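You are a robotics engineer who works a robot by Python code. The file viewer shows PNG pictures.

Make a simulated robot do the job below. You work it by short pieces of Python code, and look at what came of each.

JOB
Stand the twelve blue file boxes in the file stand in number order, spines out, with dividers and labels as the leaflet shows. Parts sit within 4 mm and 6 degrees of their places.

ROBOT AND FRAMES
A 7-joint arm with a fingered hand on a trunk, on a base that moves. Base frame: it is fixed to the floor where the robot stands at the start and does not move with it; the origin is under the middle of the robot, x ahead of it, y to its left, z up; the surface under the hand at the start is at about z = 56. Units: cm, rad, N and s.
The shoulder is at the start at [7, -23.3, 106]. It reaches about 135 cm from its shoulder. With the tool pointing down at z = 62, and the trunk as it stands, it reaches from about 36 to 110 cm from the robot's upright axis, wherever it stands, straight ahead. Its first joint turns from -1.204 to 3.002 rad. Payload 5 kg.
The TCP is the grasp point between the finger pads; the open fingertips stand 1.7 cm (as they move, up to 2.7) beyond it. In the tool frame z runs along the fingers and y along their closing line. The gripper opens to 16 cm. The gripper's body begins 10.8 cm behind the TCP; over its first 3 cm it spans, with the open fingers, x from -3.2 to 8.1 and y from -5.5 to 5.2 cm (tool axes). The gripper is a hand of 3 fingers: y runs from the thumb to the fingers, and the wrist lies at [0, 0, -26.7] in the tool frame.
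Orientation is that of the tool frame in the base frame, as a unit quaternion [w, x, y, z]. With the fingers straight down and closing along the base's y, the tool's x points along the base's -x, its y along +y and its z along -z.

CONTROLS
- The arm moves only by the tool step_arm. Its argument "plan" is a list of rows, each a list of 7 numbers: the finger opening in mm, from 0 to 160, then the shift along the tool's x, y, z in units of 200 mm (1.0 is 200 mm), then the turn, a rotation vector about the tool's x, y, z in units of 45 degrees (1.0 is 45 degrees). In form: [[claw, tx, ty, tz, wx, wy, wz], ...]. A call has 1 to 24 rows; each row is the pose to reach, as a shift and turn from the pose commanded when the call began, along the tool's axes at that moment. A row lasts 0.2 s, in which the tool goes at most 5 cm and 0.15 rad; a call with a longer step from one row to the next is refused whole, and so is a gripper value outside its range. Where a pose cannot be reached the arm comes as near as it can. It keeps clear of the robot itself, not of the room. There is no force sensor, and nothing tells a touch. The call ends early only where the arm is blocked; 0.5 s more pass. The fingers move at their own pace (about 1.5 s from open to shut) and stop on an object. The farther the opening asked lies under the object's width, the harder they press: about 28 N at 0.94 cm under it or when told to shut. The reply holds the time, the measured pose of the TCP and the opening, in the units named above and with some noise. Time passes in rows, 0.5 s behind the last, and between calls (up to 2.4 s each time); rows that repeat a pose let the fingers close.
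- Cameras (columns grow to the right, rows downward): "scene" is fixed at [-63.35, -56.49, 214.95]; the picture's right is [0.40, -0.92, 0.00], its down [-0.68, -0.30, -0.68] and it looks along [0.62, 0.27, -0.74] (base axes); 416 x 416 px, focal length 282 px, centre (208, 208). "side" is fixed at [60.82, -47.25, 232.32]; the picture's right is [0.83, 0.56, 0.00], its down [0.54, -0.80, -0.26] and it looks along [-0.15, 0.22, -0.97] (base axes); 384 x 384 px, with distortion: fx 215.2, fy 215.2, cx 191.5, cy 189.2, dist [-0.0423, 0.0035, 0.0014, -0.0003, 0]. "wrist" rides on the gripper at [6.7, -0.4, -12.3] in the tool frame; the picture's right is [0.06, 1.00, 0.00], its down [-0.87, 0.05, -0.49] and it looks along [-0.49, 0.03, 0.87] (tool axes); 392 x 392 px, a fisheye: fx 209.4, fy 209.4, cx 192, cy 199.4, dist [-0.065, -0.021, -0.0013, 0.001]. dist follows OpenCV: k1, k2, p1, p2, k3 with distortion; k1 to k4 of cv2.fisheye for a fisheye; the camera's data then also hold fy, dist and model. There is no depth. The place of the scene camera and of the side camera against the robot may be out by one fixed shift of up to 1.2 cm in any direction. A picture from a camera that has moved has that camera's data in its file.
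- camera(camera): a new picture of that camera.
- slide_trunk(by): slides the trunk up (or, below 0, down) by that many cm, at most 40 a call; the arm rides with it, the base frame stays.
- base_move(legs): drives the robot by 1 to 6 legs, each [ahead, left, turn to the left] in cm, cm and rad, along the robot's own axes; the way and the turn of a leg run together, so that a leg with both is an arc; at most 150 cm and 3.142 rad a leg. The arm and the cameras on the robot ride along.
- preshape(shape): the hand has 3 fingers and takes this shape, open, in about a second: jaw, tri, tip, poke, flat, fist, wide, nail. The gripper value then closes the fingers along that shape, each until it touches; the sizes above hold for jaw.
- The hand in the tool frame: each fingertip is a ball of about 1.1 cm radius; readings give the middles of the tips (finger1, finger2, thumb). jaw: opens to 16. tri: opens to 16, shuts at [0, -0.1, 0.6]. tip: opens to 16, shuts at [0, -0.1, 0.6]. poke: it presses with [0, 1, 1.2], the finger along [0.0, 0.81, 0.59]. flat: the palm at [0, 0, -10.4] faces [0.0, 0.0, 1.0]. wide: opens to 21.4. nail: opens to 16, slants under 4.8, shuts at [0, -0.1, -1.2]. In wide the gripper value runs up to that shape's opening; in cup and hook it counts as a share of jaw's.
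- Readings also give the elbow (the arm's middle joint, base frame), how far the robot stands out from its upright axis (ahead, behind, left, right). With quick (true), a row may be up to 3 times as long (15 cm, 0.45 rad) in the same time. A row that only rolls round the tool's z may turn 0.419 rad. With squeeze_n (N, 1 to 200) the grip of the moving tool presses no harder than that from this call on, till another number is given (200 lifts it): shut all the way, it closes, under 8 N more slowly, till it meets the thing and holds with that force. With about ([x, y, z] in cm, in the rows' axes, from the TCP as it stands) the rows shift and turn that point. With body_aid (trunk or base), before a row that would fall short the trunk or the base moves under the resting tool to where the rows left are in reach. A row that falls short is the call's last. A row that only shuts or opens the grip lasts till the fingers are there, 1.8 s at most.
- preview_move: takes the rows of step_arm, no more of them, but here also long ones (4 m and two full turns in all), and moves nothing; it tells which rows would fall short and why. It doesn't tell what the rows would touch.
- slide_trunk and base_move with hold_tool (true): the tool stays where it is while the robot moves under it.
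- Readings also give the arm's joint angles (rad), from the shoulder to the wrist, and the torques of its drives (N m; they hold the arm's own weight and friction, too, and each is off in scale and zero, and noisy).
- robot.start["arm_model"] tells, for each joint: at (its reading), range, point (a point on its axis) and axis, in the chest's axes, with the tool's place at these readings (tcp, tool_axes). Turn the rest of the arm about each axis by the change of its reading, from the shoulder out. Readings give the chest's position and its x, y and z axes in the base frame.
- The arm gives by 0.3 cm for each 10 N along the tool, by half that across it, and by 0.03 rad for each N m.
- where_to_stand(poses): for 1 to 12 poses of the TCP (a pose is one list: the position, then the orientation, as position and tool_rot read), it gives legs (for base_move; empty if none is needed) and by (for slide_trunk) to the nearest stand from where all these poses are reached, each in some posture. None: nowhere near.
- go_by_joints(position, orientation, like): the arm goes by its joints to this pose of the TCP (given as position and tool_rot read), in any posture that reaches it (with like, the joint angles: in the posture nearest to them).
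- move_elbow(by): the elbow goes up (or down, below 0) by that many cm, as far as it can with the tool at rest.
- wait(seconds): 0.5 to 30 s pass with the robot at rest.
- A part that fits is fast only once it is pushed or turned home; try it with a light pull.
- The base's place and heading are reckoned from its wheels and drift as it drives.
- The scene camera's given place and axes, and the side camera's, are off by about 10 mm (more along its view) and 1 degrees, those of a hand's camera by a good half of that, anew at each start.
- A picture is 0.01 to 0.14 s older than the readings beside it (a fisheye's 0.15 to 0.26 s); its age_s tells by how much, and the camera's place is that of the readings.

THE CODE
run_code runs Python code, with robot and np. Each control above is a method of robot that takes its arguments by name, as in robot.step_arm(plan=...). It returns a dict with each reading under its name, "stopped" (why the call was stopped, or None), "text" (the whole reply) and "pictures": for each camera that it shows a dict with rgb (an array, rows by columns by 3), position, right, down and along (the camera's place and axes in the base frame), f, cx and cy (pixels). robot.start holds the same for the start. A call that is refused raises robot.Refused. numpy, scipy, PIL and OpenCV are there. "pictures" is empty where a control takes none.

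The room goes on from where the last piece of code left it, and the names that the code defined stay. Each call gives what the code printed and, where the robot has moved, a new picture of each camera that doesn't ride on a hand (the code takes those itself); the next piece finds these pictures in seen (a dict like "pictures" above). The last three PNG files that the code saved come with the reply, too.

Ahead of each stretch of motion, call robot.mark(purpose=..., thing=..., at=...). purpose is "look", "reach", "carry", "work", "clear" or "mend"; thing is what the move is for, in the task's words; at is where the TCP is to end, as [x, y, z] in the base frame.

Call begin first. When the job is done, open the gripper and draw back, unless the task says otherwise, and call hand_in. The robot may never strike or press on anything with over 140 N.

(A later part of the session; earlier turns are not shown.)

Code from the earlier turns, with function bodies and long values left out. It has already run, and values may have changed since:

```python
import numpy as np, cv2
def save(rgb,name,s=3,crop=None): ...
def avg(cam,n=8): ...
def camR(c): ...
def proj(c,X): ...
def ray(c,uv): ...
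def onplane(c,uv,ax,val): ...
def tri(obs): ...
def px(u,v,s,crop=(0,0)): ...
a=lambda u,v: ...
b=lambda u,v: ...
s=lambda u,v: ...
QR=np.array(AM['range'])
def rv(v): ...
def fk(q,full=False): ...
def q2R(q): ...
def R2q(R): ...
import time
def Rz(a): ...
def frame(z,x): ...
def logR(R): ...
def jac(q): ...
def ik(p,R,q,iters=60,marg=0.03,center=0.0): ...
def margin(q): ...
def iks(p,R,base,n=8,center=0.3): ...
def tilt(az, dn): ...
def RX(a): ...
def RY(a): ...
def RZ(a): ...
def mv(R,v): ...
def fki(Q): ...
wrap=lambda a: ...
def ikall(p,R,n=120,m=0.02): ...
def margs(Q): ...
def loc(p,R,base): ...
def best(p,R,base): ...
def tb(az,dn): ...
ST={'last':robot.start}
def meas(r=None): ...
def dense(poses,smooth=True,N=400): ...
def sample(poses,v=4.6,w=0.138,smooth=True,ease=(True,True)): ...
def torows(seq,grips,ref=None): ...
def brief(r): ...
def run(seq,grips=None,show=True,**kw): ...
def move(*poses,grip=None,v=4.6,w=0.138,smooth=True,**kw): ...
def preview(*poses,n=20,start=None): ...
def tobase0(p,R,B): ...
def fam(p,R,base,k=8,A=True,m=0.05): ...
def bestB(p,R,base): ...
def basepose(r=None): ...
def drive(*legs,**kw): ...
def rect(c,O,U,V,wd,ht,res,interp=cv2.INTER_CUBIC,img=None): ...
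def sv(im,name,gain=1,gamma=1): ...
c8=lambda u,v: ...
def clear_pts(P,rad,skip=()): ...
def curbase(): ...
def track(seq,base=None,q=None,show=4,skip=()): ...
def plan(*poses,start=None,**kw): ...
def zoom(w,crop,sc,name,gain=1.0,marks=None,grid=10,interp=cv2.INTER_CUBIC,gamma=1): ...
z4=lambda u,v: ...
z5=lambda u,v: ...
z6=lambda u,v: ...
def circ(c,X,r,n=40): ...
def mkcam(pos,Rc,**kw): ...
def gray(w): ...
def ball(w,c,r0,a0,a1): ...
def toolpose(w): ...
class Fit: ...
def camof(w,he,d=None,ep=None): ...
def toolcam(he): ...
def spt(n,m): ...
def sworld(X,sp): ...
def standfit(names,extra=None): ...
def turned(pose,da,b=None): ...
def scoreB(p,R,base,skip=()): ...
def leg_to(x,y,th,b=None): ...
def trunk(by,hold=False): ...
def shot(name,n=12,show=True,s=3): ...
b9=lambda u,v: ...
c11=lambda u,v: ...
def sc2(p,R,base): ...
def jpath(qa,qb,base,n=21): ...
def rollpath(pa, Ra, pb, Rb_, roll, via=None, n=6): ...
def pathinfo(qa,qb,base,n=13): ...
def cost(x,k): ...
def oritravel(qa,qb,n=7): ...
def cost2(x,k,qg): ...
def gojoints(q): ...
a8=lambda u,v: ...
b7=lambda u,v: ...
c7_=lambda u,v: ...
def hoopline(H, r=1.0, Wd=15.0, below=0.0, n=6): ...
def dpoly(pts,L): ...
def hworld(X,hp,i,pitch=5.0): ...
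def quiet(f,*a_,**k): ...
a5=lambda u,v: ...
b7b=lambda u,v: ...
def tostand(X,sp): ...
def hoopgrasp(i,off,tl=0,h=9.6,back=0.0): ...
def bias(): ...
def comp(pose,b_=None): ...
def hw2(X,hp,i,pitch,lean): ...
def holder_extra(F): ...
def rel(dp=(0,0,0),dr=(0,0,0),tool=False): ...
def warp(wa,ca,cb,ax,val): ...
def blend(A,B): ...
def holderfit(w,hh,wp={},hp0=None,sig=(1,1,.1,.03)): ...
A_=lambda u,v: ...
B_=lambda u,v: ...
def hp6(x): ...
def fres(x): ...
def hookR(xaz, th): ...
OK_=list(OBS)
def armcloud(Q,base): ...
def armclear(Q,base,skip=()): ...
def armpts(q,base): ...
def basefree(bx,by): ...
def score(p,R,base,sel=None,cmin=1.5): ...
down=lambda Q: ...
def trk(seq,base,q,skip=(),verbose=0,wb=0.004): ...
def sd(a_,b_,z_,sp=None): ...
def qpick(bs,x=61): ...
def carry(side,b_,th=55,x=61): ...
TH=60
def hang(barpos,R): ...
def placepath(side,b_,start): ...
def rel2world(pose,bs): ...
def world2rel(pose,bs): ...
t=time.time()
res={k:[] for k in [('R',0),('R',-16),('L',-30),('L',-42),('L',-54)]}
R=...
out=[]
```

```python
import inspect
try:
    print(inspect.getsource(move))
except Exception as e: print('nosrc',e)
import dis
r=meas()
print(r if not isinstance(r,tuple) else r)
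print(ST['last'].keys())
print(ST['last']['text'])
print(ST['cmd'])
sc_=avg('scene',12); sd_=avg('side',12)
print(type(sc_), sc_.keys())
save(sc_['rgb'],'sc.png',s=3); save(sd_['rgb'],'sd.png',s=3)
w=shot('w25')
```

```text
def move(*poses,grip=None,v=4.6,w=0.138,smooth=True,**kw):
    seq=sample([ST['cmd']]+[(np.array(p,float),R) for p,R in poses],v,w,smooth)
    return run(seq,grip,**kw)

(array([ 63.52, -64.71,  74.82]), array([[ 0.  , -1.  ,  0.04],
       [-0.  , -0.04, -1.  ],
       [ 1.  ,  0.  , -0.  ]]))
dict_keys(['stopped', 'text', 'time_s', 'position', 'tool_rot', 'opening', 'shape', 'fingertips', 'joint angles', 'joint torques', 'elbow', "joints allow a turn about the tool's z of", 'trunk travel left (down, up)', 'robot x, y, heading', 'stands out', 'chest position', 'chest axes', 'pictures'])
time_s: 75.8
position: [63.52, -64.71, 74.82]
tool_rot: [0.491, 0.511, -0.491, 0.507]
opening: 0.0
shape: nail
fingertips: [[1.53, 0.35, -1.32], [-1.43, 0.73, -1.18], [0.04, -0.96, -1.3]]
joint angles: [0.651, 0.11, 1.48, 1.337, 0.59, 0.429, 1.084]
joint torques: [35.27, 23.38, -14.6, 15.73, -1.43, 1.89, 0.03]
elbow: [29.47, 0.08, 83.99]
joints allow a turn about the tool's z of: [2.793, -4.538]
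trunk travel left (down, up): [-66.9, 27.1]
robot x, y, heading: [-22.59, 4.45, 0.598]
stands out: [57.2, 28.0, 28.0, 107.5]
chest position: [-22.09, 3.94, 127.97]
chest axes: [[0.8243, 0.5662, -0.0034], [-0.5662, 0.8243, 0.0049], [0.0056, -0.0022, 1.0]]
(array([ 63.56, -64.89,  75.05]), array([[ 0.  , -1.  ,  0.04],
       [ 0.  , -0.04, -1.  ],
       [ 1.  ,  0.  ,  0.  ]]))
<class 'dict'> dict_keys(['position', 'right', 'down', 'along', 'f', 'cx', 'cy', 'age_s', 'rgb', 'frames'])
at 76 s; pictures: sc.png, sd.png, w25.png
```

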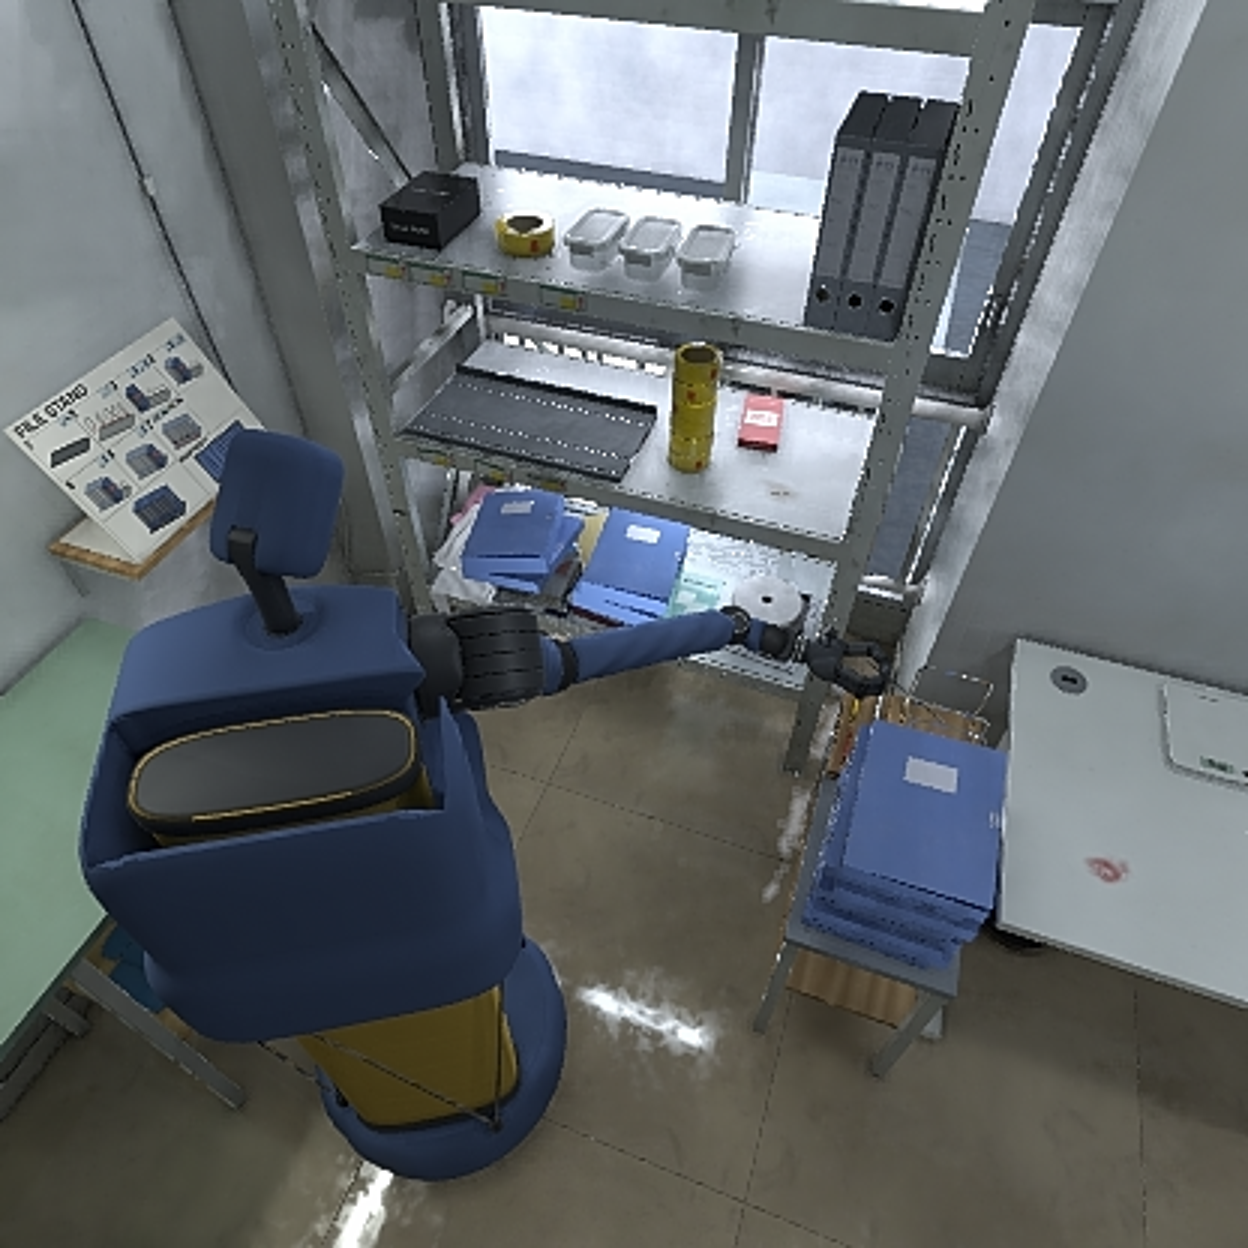

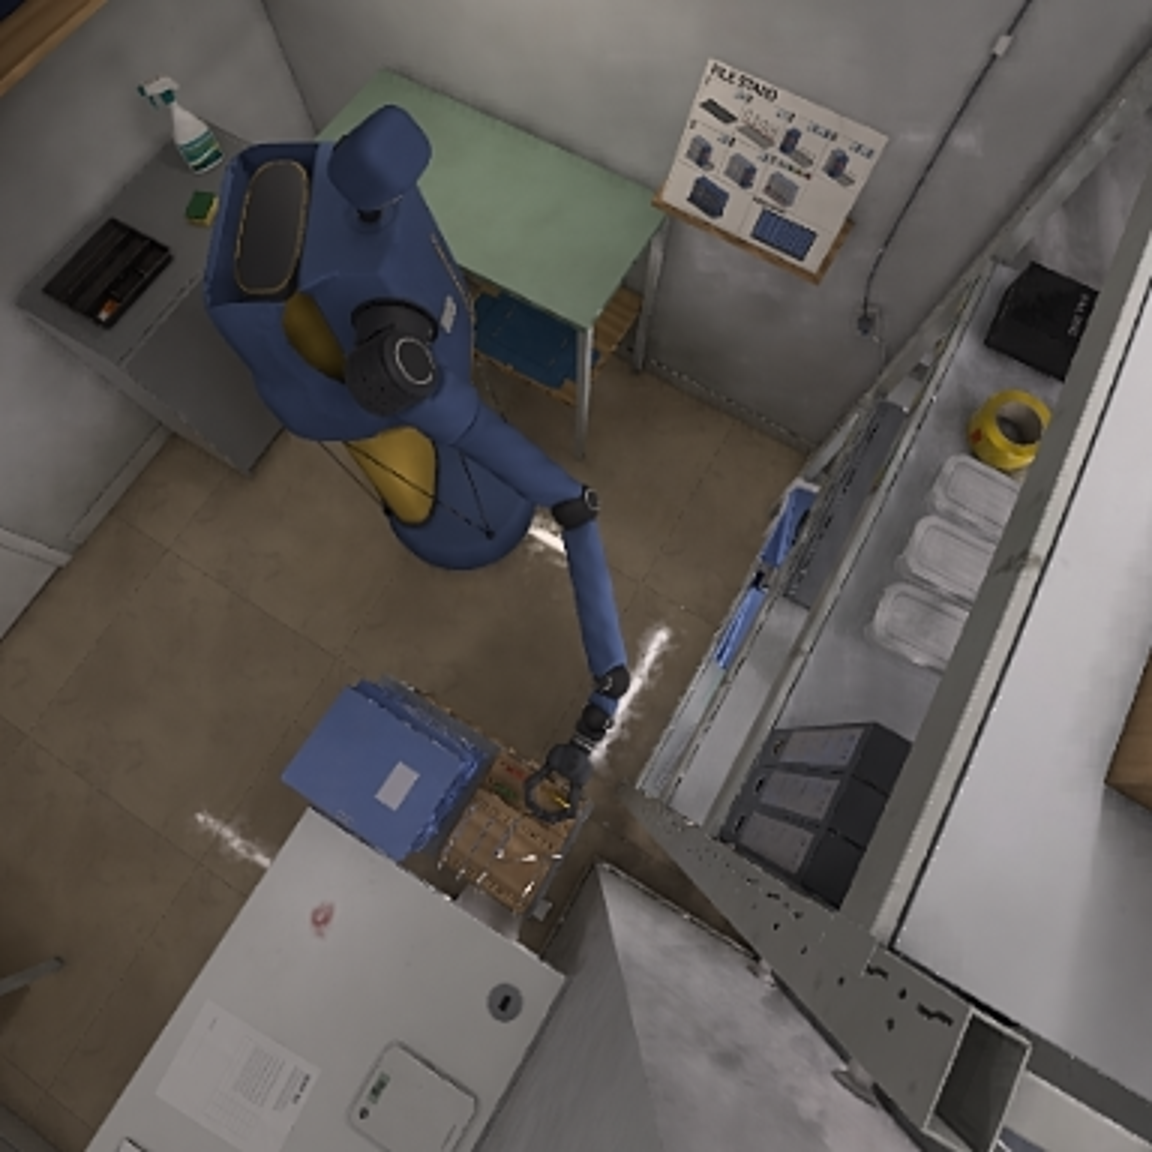

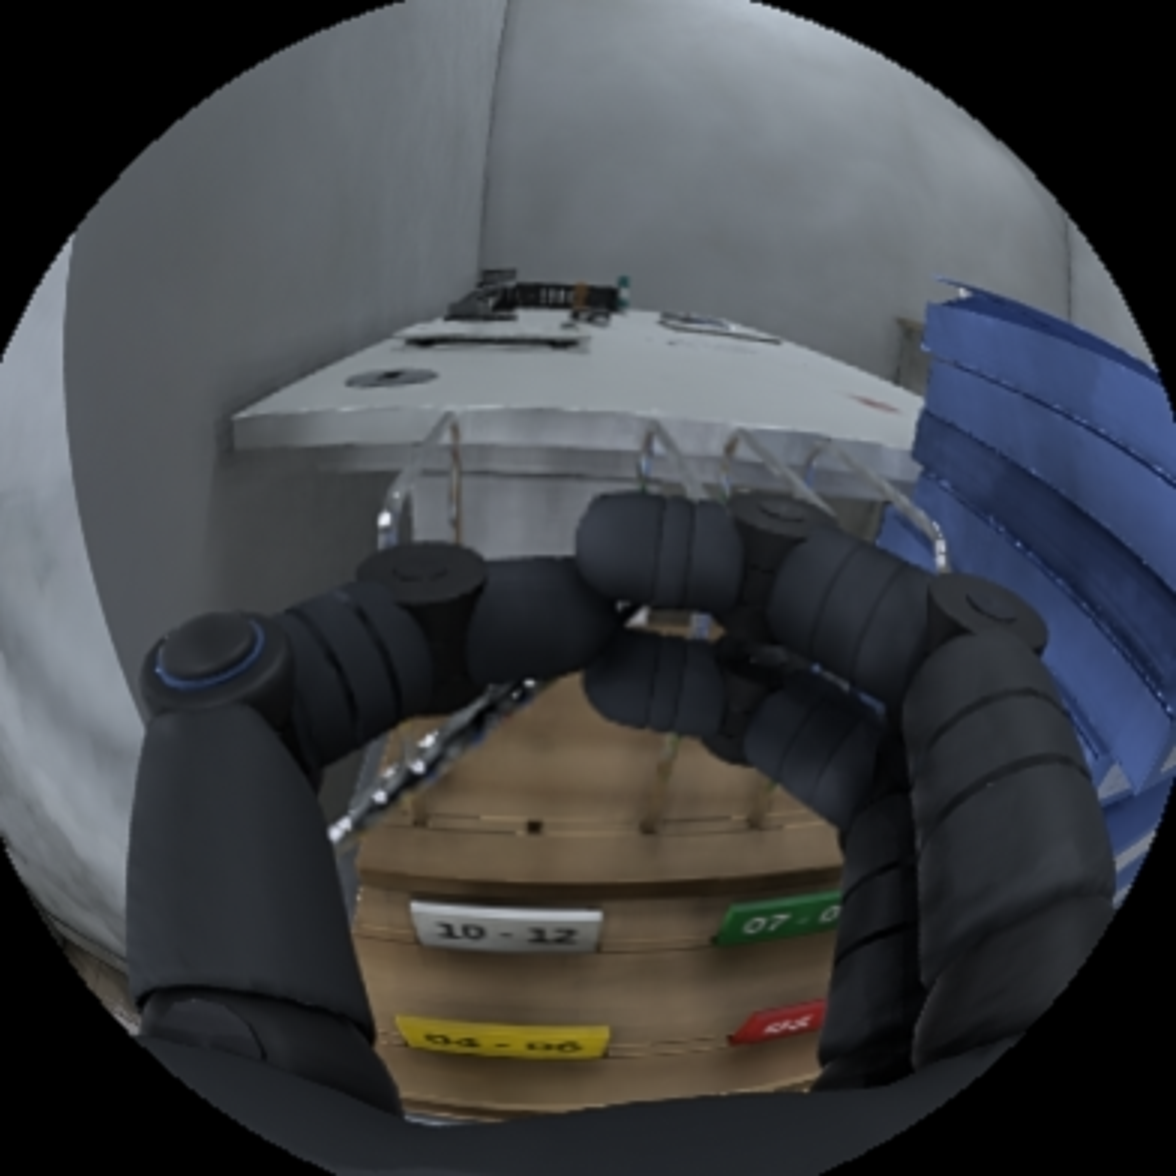

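```python
import itertools,time
SEAT=np.array([0,0.6,-0.9])
def placeseq(b,side,th=60,zin=19.0,a0=-22):
    xaz=3.2 if side=='R' else 183.2
    R=hookR(xaz,th)
    return [hang(sd(a_,b,z_),R) for a_,z_ in [(a0,zin+1),(-15,zin),(-10,zin),(-5,zin),(0,zin),(4,zin),(7.5,zin),(7.5,16.5),(7.5,14.5)]]
def bestplace(seq,base,sel):
    Q=ikall(*loc(*seq[0],base),n=30,m=0.1)
    if len(Q)==0: return None
    Q=Q[sel(Q)]
    if len(Q)==0: return None
    # let the posture settle as the controller would, from the most comfortable one
    q=Q[(1/(np.minimum(Q-QR[:,0],QR[:,1]-Q)+.02)).sum(1).argmin()]
    return trk(seq,base,q)
selR=lambda Q:(Q[:,1]<np.pi/2)&(Q[:,5]<0)&(Q[:,6]>0.3)
t0=time.time(); res=[]
S0=placeseq(0,'R'); S1=placeseq(-16,'R')
for bx,by,h,cz in itertools.product([-25,-15,-5,5,15,25],[-35,-25,-15,-5,5],[0.6,0.9,1.2,1.5,1.8],[92,104,116,128]):
    if basefree(bx,by)<3: continue
    bs=(bx,by,h,cz)
    s0,_=score(*S0[-1],bs,selR)
    if s0<0.15: continue
    o=bestplace(S0,bs,selR)
    if o and o['ok']: res.append((bs,o['m'],o['cl'],o['Q'][0],o['q']))
    if time.time()-t0>100: print('cut',bs); break
res.sort(key=lambda r:-min(r[1],r[2][0]*0.15))
for r in res[:25]: print(r)
print(time.time()-t0,len(res))
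```

```text
((-15, -25, 1.5, 128), 0.26, (1.9, 'beam', 2), array([ 1.1 ,  0.08,  1.04,  1.55,  0.26, -1.75,  1.78]), array([ 1.33,  0.67,  1.21,  0.51,  0.1 , -1.33,  1.7 ]))
((-5, -25, 1.5, 128), 0.23, (1.9, 'beam', 2), array([ 1.01, -0.04,  0.92,  1.73,  0.36, -1.78,  1.8 ]), array([ 1.23,  0.39,  1.21,  1.  ,  0.23, -1.53,  1.61]))
((15, -25, 1.5, 128), 0.23, (1.9, 'beam', 2), array([ 0.75, -0.1 ,  0.46,  1.98,  0.76, -1.77,  1.86]), array([ 1.08,  0.08,  1.02,  1.49,  0.63, -1.69,  1.43]))
((25, -25, 1.5, 128), 0.23, (1.9, 'beam', 2), array([ 0.64, -0.07,  0.2 ,  2.06,  0.86, -1.73,  2.01]), array([ 0.97, -0.04,  0.88,  1.67,  0.74, -1.72,  1.45]))
((5, -25, 1.5, 128), 0.21, (1.9, 'beam', 2), array([ 0.87, -0.08,  0.68,  1.86,  0.66, -1.79,  1.75]), array([ 1.17,  0.22,  1.13,  1.27,  0.48, -1.63,  1.46]))
((5, -25, 1.2, 116), 0.2, (1.7, 'beam', 5), array([ 1.  , -0.18,  0.28,  1.68,  0.86, -1.81,  1.78]), array([ 1.32, -0.02,  0.89,  1.09,  0.63, -1.56,  1.47]))
((-5, -25, 1.2, 116), 0.23, (1.3, 'beam', 5), array([ 1.1 , -0.16,  0.49,  1.54,  0.76, -1.77,  1.69]), array([ 1.44,  0.16,  1.  ,  0.77,  0.46, -1.42,  1.53]))
((15, -25, 1.2, 116), 0.19, (1.9, 'beam', 2), array([ 0.91, -0.2 ,  0.09,  1.8 ,  0.86, -1.8 ,  1.96]), array([ 1.2 , -0.14,  0.74,  1.34,  0.67, -1.65,  1.55]))
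((25, -25, 1.2, 116), 0.19, (1.9, 'beam', 2), array([ 0.86, -0.16, -0.16,  1.88,  0.97, -1.8 ,  2.1 ]), array([ 1.08, -0.21,  0.55,  1.51,  0.85, -1.7 ,  1.54]))
((-5, -25, 1.2, 104), 0.18, (1.9, 'beam', 2), array([ 1.23, -0.13,  0.49,  1.5 ,  0.45, -1.83,  2.03]), array([ 1.52,  0.2 ,  0.88,  0.73,  0.27, -1.48,  1.82]))
((-15, -25, 1.5, 116), 0.17, (1.9, 'beam', 2), array([ 1.19,  0.15,  0.93,  1.54,  0.15, -1.83,  1.99]), array([ 1.43,  0.68,  1.06,  0.53,  0.04, -1.4 ,  1.86]))
((-15, -25, 1.8, 128), 0.15, (1.9, 'beam', 2), array([ 1.09,  0.37,  1.3 ,  1.63,  0.05, -1.85,  1.87]), array([ 1.16,  0.96,  1.41,  0.63,  0.01, -1.45,  1.75]))
((25, -15, 1.2, 128), 0.15, (1.9, 'beam', 2), array([ 0.58, -0.15, -0.14,  2.13,  0.97, -1.78,  2.03]), array([ 0.88, -0.22,  0.61,  1.72,  0.94, -1.8 ,  1.35]))
((-5, -25, 1.2, 92), 0.14, (1.9, 'beam', 2), array([ 1.39, -0.08,  0.46,  1.39,  0.35, -1.87,  2.19]), array([ 1.67,  0.27,  0.78,  0.55,  0.15, -1.47,  2.03]))
((-5, -25, 1.5, 116), 0.14, (1.9, 'beam', 2), array([ 1.11,  0.03,  0.84,  1.72,  0.15, -1.87,  2.09]), array([ 1.31,  0.43,  1.09,  1.02,  0.05, -1.61,  1.89]))
((5, -25, 1.2, 104), 0.14, (1.9, 'beam', 2), array([ 1.14, -0.17,  0.3 ,  1.64,  0.55, -1.87,  2.11]), array([ 1.4 ,  0.03,  0.78,  1.08,  0.39, -1.63,  1.81]))
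((5, -15, 1.2, 128), 0.14, (1.1, 'beam', 5), array([ 0.77, -0.21,  0.36,  1.92,  0.86, -1.87,  1.67]), array([ 1.14, -0.04,  0.95,  1.32,  0.7 , -1.69,  1.29]))
((15, -25, 1.8, 128), 0.14, (1.9, 'beam', 2), array([ 0.83, -0.01,  0.95,  2.1 ,  0.26, -1.86,  2.06]), array([ 1.05,  0.34,  1.32,  1.6 ,  0.18, -1.79,  1.72]))
((15, -15, 1.2, 128), 0.14, (1.6, 'beam', 5), array([ 0.66, -0.19,  0.11,  2.04,  0.97, -1.84,  1.8 ]), array([ 1.02, -0.15,  0.78,  1.54,  0.86, -1.77,  1.27]))
((25, -25, 1.5, 116), 0.14, (1.9, 'beam', 2), array([ 0.8 , -0.04,  0.22,  2.06,  0.45, -1.87,  2.42]), array([ 1.04,  0.02,  0.81,  1.7 ,  0.39, -1.81,  1.88]))
((-15, -15, 1.2, 128), 0.19, (0.9, 'beam', 5), array([ 1.04, -0.14,  0.8 ,  1.6 ,  0.55, -1.82,  1.58]), array([ 1.36,  0.32,  1.16,  0.65,  0.32, -1.41,  1.47]))
((-5, -25, 1.8, 128), 0.13, (1.9, 'beam', 2), array([ 1.05,  0.21,  1.24,  1.82,  0.05, -1.88,  1.93]), array([ 1.12,  0.7 ,  1.42,  1.08, -0.01, -1.63,  1.78]))
((25, -25, 1.8, 128), 0.13, (1.9, 'beam', 2), array([ 0.62,  0.03,  0.61,  2.2 ,  0.55, -1.82,  2.14]), array([ 0.94,  0.22,  1.16,  1.77,  0.51, -1.82,  1.59]))
((-15, -15, 1.2, 116), 0.12, (1.9, 'beam', 2), array([ 1.16, -0.12,  0.78,  1.6 ,  0.26, -1.89,  1.92]), array([ 1.42,  0.34,  1.03,  0.69,  0.13, -1.5 ,  1.77]))
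((5, -25, 1.5, 116), 0.12, (1.9, 'beam', 2), array([ 1.  , -0.04,  0.68,  1.87,  0.26, -1.89,  2.15]), array([ 1.23,  0.25,  1.04,  1.3 ,  0.17, -1.71,  1.86]))
1.2449877262115479 36
at 76 s; pictures: none, as the robot has not moved
```

```python
RP=hookR(-86.5,-12); print(RP)
selP=lambda Q:(Q[:,1]<np.pi/2)
t0=time.time(); res=[]
for bx,by,cz in itertools.product([-10,0,10,20],[-28,-22,-15],[116,128,140,150]):
    if basefree(bx,by)<2: continue
    best=None
    for h in [0.9,1.2,1.35,1.5,1.65,1.8]:
        bs=(bx,by,h,cz); o=bestplace(S0,bs,selR); o1=bestplace(S1,bs,selR)
        if o and o['ok'] and o1 and o1['ok']:
            sc=min(o['m'],o1['m'],0.15*min(o['cl'][0],o1['cl'][0]))
            if best is None or sc>best[0]: best=(round(sc,2),h,o['m'],o1['m'],o['cl'][0],o1['cl'][0])
    pk=[]
    for h in [-0.3,0,0.3,0.6,0.9,1.2,1.5]:
        s_,q_=score([60,-78,73],RP,(bx,by,h,cz),selP); pk.append(s_)
    print((bx,by,cz),round(basefree(bx,by)),best,pk)
print(time.time()-t0)
```

```text
[[ 0.06 -0.98 -0.21]
 [-1.   -0.06 -0.01]
 [ 0.    0.21 -0.98]]
(-10, -28, 116) 7 None [0.24, 0.26, 0.48, 0.6, 0.65, 0.53, 0]
(-10, -28, 128) 7 (-0.06, 1.2, 0.15, 0.13, -0.4, 1.9) [0.3, 0.3, 0.45, 0.47, 0.64, 0.6, 0.23]
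(-10, -28, 140) 7 (-0.04, 1.5, 0.36, 0.13, -0.3, 1.9) [0.34, 0.38, 0.4, 0.38, 0.49, 0.73, 0.38]
(-10, -28, 150) 7 (-0.1, 1.8, 0.38, 0.12, -0.7, 1.0) [0.38, 0.45, 0.53, 0.68, 0.3, 0.74, 0.45]
(-10, -22, 116) 12 None [0.23, 0.33, 0.5, 0.61, 0.68, 0.45, 0]
(-10, -22, 128) 12 None [0.3, 0.34, 0.45, 0.49, 0.69, 0.53, 0.15]
(-10, -22, 140) 12 (-0.45, 1.2, 0.13, 0.11, -3.0, -0.3) [0.33, 0.38, 0.4, 0.38, 0.54, 0.75, 0.3]
(-10, -22, 150) 12 (-0.32, 1.5, 0.32, 0.12, -2.1, 1.3) [0.38, 0.45, 0.53, 0.68, 0.41, 0.66, 0.38]
(-10, -15, 116) 19 None [0.23, 0.42, 0.52, 0.65, 0.65, 0.3, 0]
(-10, -15, 128) 19 None [0.27, 0.42, 0.45, 0.5, 0.75, 0.39, 0.08]
(-10, -15, 140) 19 None [0.3, 0.4, 0.39, 0.38, 0.57, 0.52, 0.21]
(-10, -15, 150) 19 (-0.69, 1.2, 0.12, 0.1, -4.6, -1.1) [0.38, 0.45, 0.53, 0.75, 0.22, 0.62, 0.29]
(0, -28, 116) 3 None [0.25, 0.25, 0.49, 0.45, 0.47, 0.15, 0.0]
(0, -28, 128) 3 (-0.32, 1.2, 0.11, 0.1, -2.1, 1.7) [0.3, 0.27, 0.45, 0.46, 0.56, 0.0, 0.23]
(0, -28, 140) 3 (-0.17, 1.5, 0.24, 0.12, -1.1, 1.9) [0.38, 0.38, 0.4, 0.38, 0.52, 0.0, 0.38]
(0, -28, 150) 3 (0.03, 1.8, 0.38, 0.12, 0.2, 1.9) [0.39, 0.45, 0.53, 0.83, 0.38, 0.45, 0.46]
(0, -22, 116) 9 None [0.23, 0.31, 0.53, 0.53, 0.57, 0.03, 0]
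(0, -22, 128) 9 None [0.3, 0.32, 0.45, 0.5, 0.66, 0.0, 0.15]
(0, -22, 140) 9 None [0.37, 0.38, 0.41, 0.38, 0.59, 0, 0.3]
(0, -22, 150) 9 (-0.51, 1.5, 0.19, 0.12, -3.4, 0.8) [0.38, 0.45, 0.53, 0.3, 0.5, 0.67, 0.39]
(0, -15, 116) 16 None [0.23, 0.39, 0.55, 0.64, 0.63, 0.3, 0]
(0, -15, 128) 16 None [0.3, 0.4, 0.46, 0.52, 0.75, 0.25, 0.08]
(0, -15, 140) 16 None [0.36, 0.41, 0.41, 0.37, 0.66, 0.49, 0.23]
(0, -15, 150) 16 None [0.38, 0.45, 0.58, 0.3, 0.18, 0.63, 0.31]
(10, -28, 116) 2 None [0.23, 0.26, 0.29, 0.27, 0.19, 0.0, 0.0]
(10, -28, 128) 2 None [0.3, 0.26, 0.16, 0.37, 0.32, 0.0, 0.0]
(10, -28, 140) 2 (-0.09, 1.65, 0.27, 0.08, -0.6, 1.9) [0.38, 0.38, 0.45, 0.33, 0.57, 0, 0.0]
(10, -28, 150) 2 (-0.21, 1.8, 0.29, 0.13, -1.4, 1.9) [0.41, 0.45, 0.6, 0.23, 0.35, 0.15, 0.18]
(10, -22, 116) 8 None [0.23, 0.33, 0.37, 0.36, 0.1, 0.0, 0]
(10, -22, 128) 8 None [0.3, 0.33, 0.21, 0.46, 0.17, 0.0, 0.0]
(10, -22, 140) 8 None [0.38, 0.38, 0.3, 0.37, 0.45, 0.0, 0.03]
(10, -22, 150) 8 (-0.38, 1.65, 0.18, 0.08, -2.5, 1.9) [0.42, 0.45, 0.6, 0.23, 0.15, 0.17, 0.21]
(10, -15, 116) 15 None [0.19, 0.42, 0.48, 0.47, 0.06, 0.0, 0]
(10, -15, 128) 15 None [0.28, 0.42, 0.29, 0.57, 0.0, 0.0, 0.0]
(10, -15, 140) 15 None [0.37, 0.4, 0.23, 0.45, 0.02, 0.03, 0.15]
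(10, -15, 150) 15 None [0.43, 0.48, 0.68, 0.23, 0.17, 0.21, 0.34]
(20, -22, 116) 8 None [0.17, 0.19, 0.22, 0.23, 0.0, 0.0, 0]
(20, -22, 128) 8 None [0.26, 0.15, 0.24, 0.34, 0.0, 0.0, 0.0]
(20, -22, 140) 8 (-0.15, 1.5, 0.15, 0.01, -1.0, 1.9) [0.37, 0.38, 0.13, 0.33, 0.0, 0.0, 0.03]
(20, -22, 150) 8 (-0.3, 1.8, 0.16, 0.03, -2.0, 1.9) [0.45, 0.53, 0.67, 0.24, 0.17, 0.19, 0.2]
(20, -15, 116) 15 None [0.19, 0.29, 0.33, 0.28, 0.0, 0.0, 0]
(20, -15, 128) 15 None [0.23, 0.15, 0.31, 0.45, 0.0, 0.0, 0.0]
(20, -15, 140) 15 None [0.38, 0.38, 0.17, 0.49, 0.0, 0.03, 0.07]
(20, -15, 150) 15 None [0.45, 0.53, 0.29, 0.43, 0.18, 0.22, 0.23]
4.022656202316284
at 76 s; pictures: none, as the robot has not moved
```

```python
def entry(b,side,th=60,zin=18.6,y0=45):
    sg=1 if side=='R' else -1
    xa=lambda off:(3.2 if side=='R' else 183.2)-sg*off
    b0=b-8*sg
    W=[hang(sd(-22,b0,zin+1),hookR(xa(y0),th)),hang(sd(-8,b-6*sg,zin),hookR(xa(y0*.7),th)),hang(sd(3,b-2*sg,zin),hookR(xa(y0*.25),th)),hang(sd(7.5,b,zin),hookR(xa(0),th))]
    return [W[0]]+plan(*W[1:],start=W[0],v=6,w=.2)+[hang(sd(7.5,b,z_),hookR(xa(0),th)) for z_ in (16.5,14.5)]
def endbest(seq,base,sel):
    Q=ikall(*loc(*seq[0],base),n=24,m=0.15)
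    if len(Q)==0: return None
    Q=Q[sel(Q)]
    if len(Q)==0: return None
    q=Q[(1/(np.minimum(Q-QR[:,0],QR[:,1]-Q)+.02)).sum(1).argmin()]
    return trk(seq,base,q)
selA=lambda Q:(Q[:,1]<np.pi/2)&(Q[:,6]>0.3)
for th in (60,70):
  t0=time.time(); res=[]
  S0=entry(0,'R',th); S1=entry(-16,'R',th)
  for bx,by,h,cz in itertools.product([-20,-10,0,10,20],[-27,-20,-10],[0.6,0.9,1.2,1.5,1.8],[104,116,128,140,150]):
    if basefree(bx,by)<3: continue
    bs=(bx,by,h,cz)
    if score(*S0[-1],bs,selA)[0]<0.15: continue
    o=endbest(S0,bs,selA)
    if not(o and o['ok']): continue
    o1=endbest(S1,bs,selA)
    if o1 and o1['ok']: res.append((bs,o['m'],o1['m'],o['cl'],o1['cl'],o['Q'][0].round(1),o['q'].round(1)))
  res.sort(key=lambda r:-min(r[1],r[2],r[3][0]*0.16,r[4][0]*0.16))
  print('th',th,time.time()-t0)
  for r in res[:12]: print(r)
```

```text
th 60 6.282660961151123
((-10, -27, 1.5, 140), 0.36, 0.34, (2.3, 'beam', 4), (2.3, 'beam', 4), array([ 0.7, -0. ,  0.6,  1.8,  0.8, -1.1,  2.1]), array([ 1.2,  0.5,  1.3,  0.6, -0.1, -1.3,  1.8]))
((-10, -27, 1.2, 128), 0.33, 0.33, (2.3, 'beam', 4), (2.3, 'beam', 4), array([ 0.7,  0.2, -0.1,  1.7,  1. , -1.4,  2.6]), array([ 1.4,  0.4,  1. ,  0.4, -0.1, -1.2,  2. ]))
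((-20, -20, 1.5, 128), 0.26, 0.29, (2.3, 'beam', 4), (2.3, 'beam', 4), array([ 0.6,  0.3,  0.5,  1.9,  0.8, -1.5,  2.3]), array([ 1.4,  0.8,  1.2,  0.3,  0. , -1.3,  1.7]))
((-10, -20, 1.2, 128), 0.31, 0.25, (2.3, 'beam', 4), (2.2, 'beam', 6), array([ 0.7,  0.3, -0.2,  1.9,  1.1, -1.5,  2.5]), array([ 1.3,  0.2,  1.1,  0.8, -0. , -1.4,  1.8]))
((-20, -10, 1.2, 128), 0.39, 0.23, (2.3, 'beam', 4), (2.3, 'beam', 4), array([ 0.6,  0.2,  0.2,  1.9,  0.8, -1.5,  2.3]), array([ 1.3,  0.4,  1.2,  0.5,  0.1, -1.4,  1.7]))
((-20, -10, 1.5, 140), 0.4, 0.22, (2.2, 'beam', 7), (1.9, 'beam', 6), array([ 0.7,  0. ,  0.9,  2. ,  0.6, -1.4,  2.1]), array([ 1.1,  0.7,  1.5,  0.6,  0. , -1.5,  1.6]))
((-10, -20, 1.5, 140), 0.38, 0.22, (2.3, 'beam', 4), (1.9, 'beam', 6), array([ 0.5,  0.1,  0.5,  2. ,  0.8, -1.3,  2.3]), array([ 1.1,  0.5,  1.4,  0.9, -0.1, -1.5,  1.8]))
((-10, -27, 1.5, 150), 0.2, 0.23, (1.2, 'beam', 7), (2.3, 'beam', 4), array([ 0.4,  0.1,  0.5,  1.8,  0.4, -1.1,  2.7]), array([ 1.1,  0.7,  1.3,  0.2, -0.4, -1. ,  2. ]))
((-10, -27, 1.2, 116), 0.34, 0.19, (2.3, 'beam', 4), (2.3, 'beam', 4), array([ 0.9,  0.4, -0.4,  1.7,  1.1, -1.6,  2.6]), array([ 1.5,  0.3,  1. ,  0.4,  0. , -1.3,  2. ]))
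((-20, -10, 1.8, 140), 0.39, 0.17, (1.7, 'beam', 7), (2.3, 'beam', 4), array([ 0.7,  0.2,  1.3,  2. ,  0.6, -1.4,  1.9]), array([ 0.9,  1. ,  1.7,  0.7,  0.1, -1.5,  1.5]))
((0, -27, 1.5, 150), 0.2, 0.16, (2.3, 'beam', 4), (2.3, 'beam', 4), array([ 0.5, -0.2,  0.6,  1.9,  0.7, -1. ,  2.3]), array([ 1. ,  0.3,  1.4,  0.9, -0.5, -1.3,  2.1]))
((-10, -20, 1.2, 140), 0.28, 0.15, (2.3, 'beam', 4), (2.3, 'beam', 4), array([ 0.5,  0.1,  0.1,  1.8,  0.7, -1.2,  2.6]), array([ 1.2,  0.3,  1.1,  0.6, -0.4, -1.3,  2.1]))
th 70 6.565232515335083
((-20, -20, 1.5, 128), 0.34, 0.3, (6.4, 'beam', 4), (5.9, 'beam', 6), array([ 0.7,  0. ,  0.8,  1.9,  0.4, -1.2,  2.3]), array([ 1.3,  0.8,  1.4,  0.4, -0.2, -1.3,  1.8]))
((-10, -27, 1.2, 116), 0.31, 0.28, (6.4, 'beam', 4), (6.4, 'beam', 4), array([ 0.8,  0.2, -0.1,  1.8,  1. , -1.3,  2.5]), array([ 1.4,  0.3,  1.1,  0.5, -0.3, -1.2,  2.1]))
((-10, -27, 1.5, 128), 0.38, 0.27, (6.4, 'beam', 4), (6.4, 'beam', 4), array([ 0.5,  0.3,  0.3,  1.9,  0.7, -1.2,  2.6]), array([ 1.2,  0.5,  1.4,  0.7, -0.5, -1.4,  2.1]))
((-20, -20, 1.5, 116), 0.44, 0.25, (6.4, 'beam', 4), (6.4, 'beam', 4), array([ 0.7,  0.3,  0.5,  1.9,  0.8, -1.4,  2.2]), array([ 1.5,  0.8,  1.3,  0.5,  0. , -1.4,  1.7]))
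((-20, -10, 1.2, 128), 0.23, 0.23, (6.4, 'beam', 4), (3.5, 'beam', 5), array([ 0.6, -0.1,  0.5,  2. ,  0.3, -1.3,  2.5]), array([ 1.3,  0.4,  1.4,  0.6, -0.3, -1.4,  1.9]))
((-10, -27, 1.2, 104), 0.38, 0.23, (6.4, 'beam', 4), (6.4, 'beam', 4), array([ 1. ,  0.4, -0.3,  1.7,  1.1, -1.5,  2.6]), array([ 1.6,  0.3,  1.1,  0.5, -0.1, -1.3,  2. ]))
((-20, -10, 1.5, 140), 0.29, 0.21, (1.4, 'beam', 7), (3.8, 'beam', 7), array([ 1.6, -0.1,  1.9,  2. ,  0.3, -1.2,  1. ]), array([ 1.2,  0.7,  1.6,  0.6,  0.4, -1.4,  1.1]))
((-10, -27, 1.5, 116), 0.38, 0.21, (6.4, 'beam', 4), (6.3, 'beam', 6), array([ 0.7,  0.5,  0.1,  1.9,  1.1, -1.4,  2.5]), array([ 1.4,  0.5,  1.3,  0.8, -0. , -1.5,  1.8]))
((-20, -20, 1.8, 128), 0.45, 0.23, (1.3, 'green', 0), (2.7, 'green', 0), array([ 0.9,  0.2,  1.2,  2. ,  0.6, -1.3,  1.8]), array([ 1.2,  1.1,  1.6,  0.5,  0.1, -1.4,  1.5]))
((-20, -20, 1.5, 104), 0.27, 0.2, (6.4, 'beam', 4), (6.4, 'beam', 4), array([ 0.8,  0.6,  0.3,  1.9,  0.8, -1.6,  2.5]), array([ 1.6,  0.8,  1.1,  0.4,  0.1, -1.4,  1.8]))
((-10, -20, 1.2, 116), 0.27, 0.2, (6.4, 'beam', 4), (5.7, 'beam', 6), array([ 0.8,  0.3, -0.2,  1.9,  1.1, -1.5,  2.5]), array([ 1.4,  0.2,  1.2,  0.8, -0.1, -1.5,  1.9]))
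((-20, -10, 1.2, 116), 0.35, 0.19, (6.4, 'beam', 4), (6.0, 'beam', 6), array([ 0.8,  0.2,  0.2,  2. ,  0.8, -1.5,  2.3]), array([ 1.5,  0.4,  1.3,  0.6,  0.1, -1.5,  1.7]))
at 76 s; pictures: none, as the robot has not moved
```

```python
def trkb(pose,b0,b1,q,n=10,skip=()):
    mm=9; cl=(99,None)
    for t in np.linspace(0,1,n+1)[1:]:
        bs=tuple(np.array(b0)*(1-t)+np.array(b1)*t); o=trk([pose],bs,q,skip)
        if not o['ok']: return o
        q=o['q']; mm=min(mm,o['m']); cl=min(cl,o['cl'],key=lambda c:c[0])
    return dict(ok=True,q=q,m=mm,cl=cl)
qnow=np.array(ST['last']['joint angles']); B0=curbase()
LOOK=(np.array([61,-66,90.]),tilt(-86.5,55))
o=trk(plan(([63.5,-60,80],tilt(-88,10)),LOOK),B0,qnow,verbose=4); print(o['ok'],o.get('why'),o['m'],o['cl']); qL=o['q']
def carry(b,side,th,start,y0=45):
    sg=1 if side=='R' else -1
    xa=lambda off:(3.2 if side=='R' else 183.2)-sg*off
    W=[(start[0]+[0,0,21],hookR(-86.5,10)),hang([58,-52,104],hookR(-86.5 if sg>0 else -100,45)),hang([58,-10,111],hookR(-70 if sg>0 else -115,th))] 
    if b>-35: W.append(hang(sd(-22,b-8*sg-(6 if sg>0 else 0),19.3),hookR(xa(y0),th)))
    W+=[hang(sd(-8,b-6*sg,18.6),hookR(xa(y0*.7),th)),hang(sd(3,b-2*sg,18.6),hookR(xa(y0*.25),th)),hang(sd(7.5,b,18.6),hookR(xa(0),th))]
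    return plan(*W,start=start)+[hang(sd(7.5,b,z_),hookR(xa(0),th)) for z_ in (16.5,14.5)]
PK=(np.array([62,-78,73.]),RP)
CR={(b,th):carry(b,'R',th,PK) for b in (0,-16) for th in (60,68)}
t0=time.time(); res=[]
for bx,by,h,cz in itertools.product([-20,-15,-10],[-25,-20,-15],[1.05,1.2,1.35],[122,128]):
    bs=(bx,by,h,cz); o=trkb(LOOK,B0,bs,qL)
    if not o['ok']: print(bs,'drive',o['why']); continue
    o2=trk(plan(([62,-76,86],RP),PK,start=LOOK),bs,o['q'],skip=('stack',))
    if not o2['ok']: print(bs,'pick',o2['why']); continue
    out=[]
    for k,S in CR.items():
        o3=trk(S,bs,o2['q']); out.append((o3['m'],o3['cl'][0]) if o3['ok'] else o3['why'])
    print(bs,o['m'],o2['m'],o2['q'].round(1),out)
    if time.time()-t0>110: break
```

```text
0 [ 64. -63.  76.] [0.68 0.1  1.47 1.36 0.61 0.39 1.06] m 0.50 E [30.  1. 85.] 11.8 trolley
4 [ 63. -61.  87.] [ 0.96  0.14  1.44  1.66  0.89 -0.09  0.63] m 0.54 E [40.  6. 97.] 15.6 postR
8 [ 61. -66.  90.] [ 1.22  0.4   1.5   1.6   1.17 -0.21  0.25] m 0.29 E [ 49.  -5. 111.] 16.4 postR
True None 0.29 (11.8, 'trolley', 0)
(-20, -25, 1.05, 122) 0.28 0.09 [ 1.8  1.1  1.8  1.4  1.1  0.4 -0. ] ['none 12', 'none 12', 'none 12', 'none 12']
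(-20, -25, 1.05, 128) 0.29 0.09 [ 1.6  1.2  2.   1.4  1.1  0.3 -0. ] ['none 13', 'none 12', 'none 12', 'none 12']
(-20, -25, 1.2, 122) 0.28 0.06 [ 1.9  1.3  1.7  1.4  1.1  0.4 -0. ] ['none 13', 'none 13', 'none 13', 'none 13']
(-20, -25, 1.2, 128) 0.29 0.06 [ 1.7  1.4  1.9  1.3  1.1  0.4 -0. ] ['none 13', 'none 13', 'none 13', 'none 13']
(-20, -25, 1.35, 122) 0.28 0.0 [2.3 1.5 1.2 1.3 1.2 0.3 0. ] ['none 14', 'none 13', 'none 13', 'none 13']
(-20, -25, 1.35, 128) 0.29 0.04 [2.  1.6 1.6 1.2 1.1 0.3 0. ] ['jump 0', 'jump 0', 'jump 0', 'jump 0']
(-20, -20, 1.05, 122) 0.28 0.07 [ 1.9  1.2  1.8  1.3  1.1  0.4 -0. ] ['none 13', 'none 13', 'none 13', 'none 13']
(-20, -20, 1.05, 128) 0.29 0.07 [ 1.6  1.3  2.   1.3  1.1  0.4 -0. ] ['none 14', 'none 13', 'none 13', 'none 13']
(-20, -20, 1.2, 122) 0.28 0.03 [ 2.   1.4  1.6  1.3  1.2  0.4 -0. ] ['none 14', 'none 14', 'none 14', 'none 14']
(-20, -20, 1.2, 128) 0.29 0.06 [ 1.7  1.5  2.   1.2  1.1  0.4 -0. ] ['none 14', 'none 14', 'none 14', 'none 14']
(-20, -20, 1.35, 122) pick jump 5
(-20, -20, 1.35, 128) 0.29 0.04 [1.6 1.7 2.  1.1 1.1 0.4 0. ] ['jump 4', 'jump 4', 'jump 3', 'jump 3']
(-20, -15, 1.05, 122) 0.29 0.06 [ 1.9  1.3  1.7  1.2  1.1  0.4 -0. ] ['none 15', 'none 14', 'none 14', 'none 14']
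(-20, -15, 1.05, 128) 0.29 0.07 [ 1.7  1.4  2.   1.2  1.1  0.4 -0. ] ['none 15', 'none 14', 'none 14', 'none 14']
(-20, -15, 1.2, 122) 0.29 0.01 [2.3 1.5 1.2 1.1 1.2 0.4 0. ] ['none 15', 'none 15', 'none 15', 'none 15']
(-20, -15, 1.2, 128) 0.29 0.04 [ 1.2  1.6  2.5  1.1  1.1  0.5 -0. ] ['jump 3', 'jump 3', 'jump 3', 'jump 3']
(-20, -15, 1.35, 122) pick jump 4
(-20, -15, 1.35, 128) pick jump 4
(-15, -25, 1.05, 122) 0.27 0.09 [ 1.8  1.1  1.8  1.6  1.1  0.3 -0.1] ['none 11', 'none 11', 'none 11', 'none 11']
(-15, -25, 1.05, 128) 0.29 0.1 [ 1.6  1.2  2.   1.5  1.1  0.3 -0.1] ['none 11', 'none 11', 'none 11', 'none 11']
(-15, -25, 1.2, 122) 0.27 0.06 [ 1.9  1.3  1.7  1.5  1.1  0.3 -0.1] ['none 11', 'none 11', 'none 11', 'none 11']
(-15, -25, 1.2, 128) 0.29 0.07 [ 1.7  1.4  1.9  1.4  1.1  0.3 -0.1] ['none 11', 'none 11', 'none 11', 'none 11']
(-15, -25, 1.35, 122) 0.28 0.01 [ 2.1  1.5  1.4  1.4  1.2  0.3 -0.1] ['jump 5', 'jump 5', 'jump 5', 'jump 5']
(-15, -25, 1.35, 128) pick jump 9
(-15, -20, 1.05, 122) 0.28 0.09 [ 1.8  1.2  1.8  1.5  1.1  0.3 -0.1] ['none 12', 'none 12', 'none 12', 'none 12']
(-15, -20, 1.05, 128) 0.29 0.09 [ 1.6  1.2  2.   1.4  1.1  0.3 -0.1] ['none 12', 'none 12', 'none 12', 'none 12']
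(-15, -20, 1.2, 122) 0.28 0.04 [ 1.9  1.4  1.6  1.4  1.2  0.3 -0.1] ['none 12', 'none 12', 'none 12', 'none 12']
(-15, -20, 1.2, 128) 0.29 0.06 [ 1.7  1.5  1.9  1.3  1.1  0.3 -0.1] ['none 13', 'none 12', 'none 12', 'none 12']
(-15, -20, 1.35, 122) pick jump 5
(-15, -20, 1.35, 128) 0.29 0.06 [ 1.3  1.7  2.4  1.3  1.   0.4 -0.1] ['jump 4', 'jump 4', 'jump 4', 'jump 4']
(-15, -15, 1.05, 122) 0.29 0.06 [ 1.9  1.3  1.7  1.3  1.1  0.4 -0.1] ['none 13', 'none 13', 'none 13', 'none 13']
(-15, -15, 1.05, 128) 0.29 0.07 [ 1.6  1.3  2.   1.3  1.1  0.4 -0.1] ['none 13', 'none 13', 'none 13', 'none 13']
(-15, -15, 1.2, 122) 0.29 0.01 [ 2.2  1.5  1.4  1.3  1.2  0.4 -0.1] ['none 14', 'none 13', 'none 13', 'none 13']
(-15, -15, 1.2, 128) 0.29 0.04 [ 1.7  1.6  1.9  1.2  1.1  0.4 -0.1] ['jump 4', 'jump 4', 'jump 4', 'jump 4']
(-15, -15, 1.35, 122) pick jump 4
(-15, -15, 1.35, 128) 0.29 0.07 [ 1.7  1.8  1.9  1.1  1.1  0.4 -0.1] ['jump 5', 'jump 5', 'jump 5', 'jump 5']
(-10, -25, 1.05, 122) 0.26 0.09 [ 1.8  1.1  1.8  1.7  1.1  0.2 -0.2] ['none 10', 'none 10', 'none 10', 'none 10']
(-10, -25, 1.05, 128) 0.29 0.1 [ 1.6  1.1  2.   1.6  1.1  0.2 -0.2] ['none 10', 'none 10', 'none 10', 'none 10']
(-10, -25, 1.2, 122) 0.27 0.06 [ 1.9  1.3  1.7  1.6  1.1  0.3 -0.2] ['none 10', 'none 10', 'none 10', 'none 10']
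(-10, -25, 1.2, 128) 0.29 0.07 [ 1.7  1.4  1.9  1.6  1.1  0.2 -0.2] ['none 10', 'none 10', 'none 10', 'none 10']
(-10, -25, 1.35, 122) 0.27 0.01 [ 2.2  1.5  1.3  1.5  1.2  0.2 -0.2] ['jump 4', 'jump 4', 'jump 4', 'jump 4']
(-10, -25, 1.35, 128) 0.29 0.06 [ 1.9  1.6  1.7  1.5  1.1  0.2 -0.2] ['jump 4', 'jump 4', 'jump 4', 'jump 4']
(-10, -20, 1.05, 122) 0.27 0.09 [ 1.8  1.2  1.8  1.6  1.1  0.3 -0.2] ['none 11', 'none 11', 'none 11', 'none 11']
(-10, -20, 1.05, 128) 0.29 0.09 [ 1.6  1.2  2.   1.5  1.1  0.2 -0.2] ['none 11', 'none 11', 'none 11', 'none 11']
(-10, -20, 1.2, 122) 0.27 0.04 [ 1.9  1.4  1.7  1.5  1.2  0.3 -0.2] ['none 11', 'none 11', 'none 11', 'none 11']
(-10, -20, 1.2, 128) 0.29 0.07 [ 1.7  1.4  1.9  1.5  1.1  0.3 -0.2] ['jump 10', 'none 11', 'jump 10', 'jump 10']
(-10, -20, 1.35, 122) pick jump 5
(-10, -20, 1.35, 128) 0.29 0.06 [ 1.8  1.7  1.8  1.4  1.1  0.3 -0.2] ['jump 3', 'jump 3', 'jump 3', 'jump 3']
(-10, -15, 1.05, 122) 0.28 0.07 [ 1.8  1.3  1.7  1.5  1.1  0.3 -0.2] ['none 12', 'none 12', 'none 12', 'none 12']
(-10, -15, 1.05, 128) 0.29 0.07 [ 1.6  1.3  2.   1.4  1.1  0.3 -0.2] ['none 12', 'none 12', 'none 12', 'none 12']
(-10, -15, 1.2, 122) 0.28 0.01 [ 2.   1.5  1.5  1.4  1.2  0.3 -0.2] ['jump 5', 'jump 5', 'jump 5', 'jump 5']
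(-10, -15, 1.2, 128) 0.29 0.06 [ 1.8  1.5  1.9  1.3  1.1  0.3 -0.2] ['jump 4', 'jump 4', 'jump 4', 'jump 4']
(-10, -15, 1.35, 122) pick jump 4
(-10, -15, 1.35, 128) 0.29 0.1 [ 1.6  1.8  2.   1.2  1.1  0.3 -0.2] ['none 5', 'none 5', 'none 5', 'none 5']
at 76 s; pictures: none, as the robot has not moved
```

```python
for bs in [B0,(-20,-20,0.3,128),(-20,-20,0.6,128),(-12,-25,0.3,140),(-12,-25,0.7,140),(-20,-10,0.3,128),(-20,-10,0.3,140)]:
    print(np.round(bs,2)); fam(PK[0],PK[1],bs,k=6,m=0.15)
```

```text
[-22.59   4.45   0.6  127.97]
    [ 1.02  1.28 -2.17  0.24 -1.22  0.94 -1.92] m 0.21 E [ 38. -46. 116.]
    [ 0.2   0.9   1.25  0.77 -0.38 -1.85  2.68] m 0.16 E [ 28. -44.  97.]
    [ 0.18  0.89  1.15  0.8   0.01 -1.85  2.35] m 0.16 E [ 28. -44.  96.]
    [ 0.19  0.91  1.03  0.77  0.41 -1.85  2.02] m 0.16 E [ 28. -44.  97.]
    [ 0.24  0.96  0.89  0.64  0.8  -1.84  1.67] m 0.17 E [ 31. -45. 100.]
    [ 0.59  1.07  0.79  0.24  1.22 -1.55  1.23] m 0.21 E [ 38. -43. 109.]
[-20.  -20.    0.3 128. ]
    [ 1.6   1.2  -2.11  1.21 -1.29  0.24 -1.32] m 0.17 E [ 31. -82. 127.]
    [ 1.8   0.45  2.41  1.33  0.65  0.61 -0.08] m 0.15 E [ 48. -51. 137.]
    [1.75 0.41 2.32 1.31 0.8  0.56 0.01] m 0.25 E [ 48. -49. 135.]
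    [1.67 0.36 2.2  1.28 0.97 0.48 0.12] m 0.36 E [ 49. -46. 131.]
    [1.59 0.32 2.09 1.25 1.12 0.38 0.21] m 0.34 E [ 49. -44. 127.]
    [1.49 0.28 1.93 1.21 1.29 0.24 0.31] m 0.17 E [ 49. -42. 122.]
[-20.  -20.    0.6 128. ]
    [ 2.11  0.91  2.41  1.44  0.21  0.64 -0.45] m 0.16 E [ 49. -56. 142.]
    [ 2.01  0.85  2.35  1.43  0.41  0.61 -0.33] m 0.22 E [ 50. -53. 141.]
    [ 1.89  0.79  2.27  1.41  0.63  0.56 -0.19] m 0.30 E [ 52. -49. 138.]
    [ 1.76  0.73  2.18  1.38  0.85  0.48 -0.06] m 0.39 E [ 54. -45. 134.]
    [1.62 0.67 2.07 1.34 1.07 0.37 0.07] m 0.39 E [ 54. -42. 128.]
    [1.45 0.62 1.94 1.29 1.29 0.2  0.19] m 0.17 E [ 54. -40. 122.]
[-12.  -25.    0.3 140. ]
    [ 0.94  1.25 -1.42  1.35 -1.29 -0.02 -1.26] m 0.17 E [ 34. -89. 128.]
    [ 1.34  1.23 -1.99  1.38 -1.12  0.12 -1.17] m 0.34 E [ 37. -88. 134.]
    [ 1.61  0.34  2.41  1.44  0.73  0.34 -0.02] m 0.16 E [ 57. -50. 139.]
    [1.51 0.26 2.25 1.42 0.92 0.25 0.1 ] m 0.31 E [ 57. -46. 135.]
    [1.41 0.2  2.1  1.39 1.1  0.14 0.2 ] m 0.37 E [ 57. -43. 130.]
    [ 1.27  0.14  1.9   1.35  1.29 -0.02  0.3 ] m 0.17 E [ 55. -40. 123.]
[-12.  -25.    0.7 140. ]
    [-0.99  1.23  0.55  1.42 -1.29 -0.07 -1.34] m 0.16 E [ 33. -87. 128.]
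    [ 1.68  0.87  2.39  1.52  0.63  0.31 -0.21] m 0.17 E [ 63. -50. 141.]
    [ 1.56  0.8   2.33  1.5   0.8   0.25 -0.11] m 0.24 E [ 64. -46. 137.]
    [ 1.45  0.73  2.26  1.48  0.95  0.18 -0.02] m 0.30 E [ 64. -43. 133.]
    [1.32 0.66 2.17 1.45 1.12 0.07 0.07] m 0.34 E [ 63. -40. 128.]
    [ 1.18  0.59  2.06  1.42  1.29 -0.07  0.16] m 0.17 E [ 61. -38. 122.]
[-20.  -10.    0.3 128. ]
    [ 1.57  1.2  -2.14  1.   -1.29  0.31 -1.52] m 0.17 E [ 31. -72. 126.]
    [ 1.76  0.6   2.4   1.15  0.7   0.69 -0.1 ] m 0.17 E [ 46. -49. 134.]
    [1.7  0.56 2.31 1.13 0.85 0.63 0.  ] m 0.25 E [ 47. -47. 132.]
    [1.64 0.53 2.21 1.09 1.   0.56 0.11] m 0.35 E [ 47. -46. 129.]
    [1.56 0.5  2.1  1.05 1.15 0.45 0.21] m 0.32 E [ 48. -44. 126.]
    [1.48 0.48 1.96 1.   1.29 0.31 0.31] m 0.17 E [ 48. -43. 122.]
[-20.  -10.    0.3 140. ]
    [ 1.1   1.1  -1.63  0.75 -1.29  0.18 -1.67] m 0.17 E [ 32. -68. 127.]
    [ 1.42  1.07 -2.33  0.88 -1.    0.5  -1.4 ] m 0.24 E [ 35. -67. 133.]
    [1.34 0.55 2.18 0.82 1.15 0.37 0.35] m 0.32 E [ 45. -47. 128.]
    [ 0.41  0.51  0.74  1.03 -0.23 -1.85  2.74] m 0.15 E [ 23. -52.  98.]
    [ 0.39  0.52  0.65  1.04  0.09 -1.85  2.48] m 0.16 E [ 22. -52.  97.]
    [ 0.39  0.55  0.55  1.02  0.41 -1.86  2.23] m 0.15 E [ 22. -53.  98.]
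at 76 s; pictures: none, as the robot has not moved
```

```python
robot.mark(purpose='mend',thing='slipped divider',at=[62,-67,86])
LOOK=(np.array([62,-67,86.]),tilt(-86.5,55))
move(([63.3,-63,80],tilt(-88,15)),LOOK)
r=robot.preshape(shape='jaw'); ST['last']=r; ST['grip']=160; brief(r); print(r['fingertips'])
w=shot('w26')
```

```text
t 77.9 stop None pos [62.17, -66.95, 85.96] open 0.0 q [1.157, 0.403, 1.51, 1.571, 1.171, -0.251, 0.314] elbow [48.59, -5.79, 108.11] base [-22.59, 4.46, 0.598] chest [-22.08, 3.86, 127.93]
  err [ 0.17  0.05 -0.04] [ 0.1   0.03 -0.19]
t 78.8 stop None pos [62.13, -67.0, 86.01] open 15.75 q [1.157, 0.403, 1.51, 1.571, 1.171, -0.251, 0.314] elbow [48.58, -6.23, 108.0] base [-22.59, 4.45, 0.598] chest [-22.08, 3.91, 127.94]
[[1.56, 8.43, 0.79], [-1.45, 8.75, 0.74], [-0.05, -9.1, 0.61]]
at 79 s; pictures: scene, side, w26.png
```

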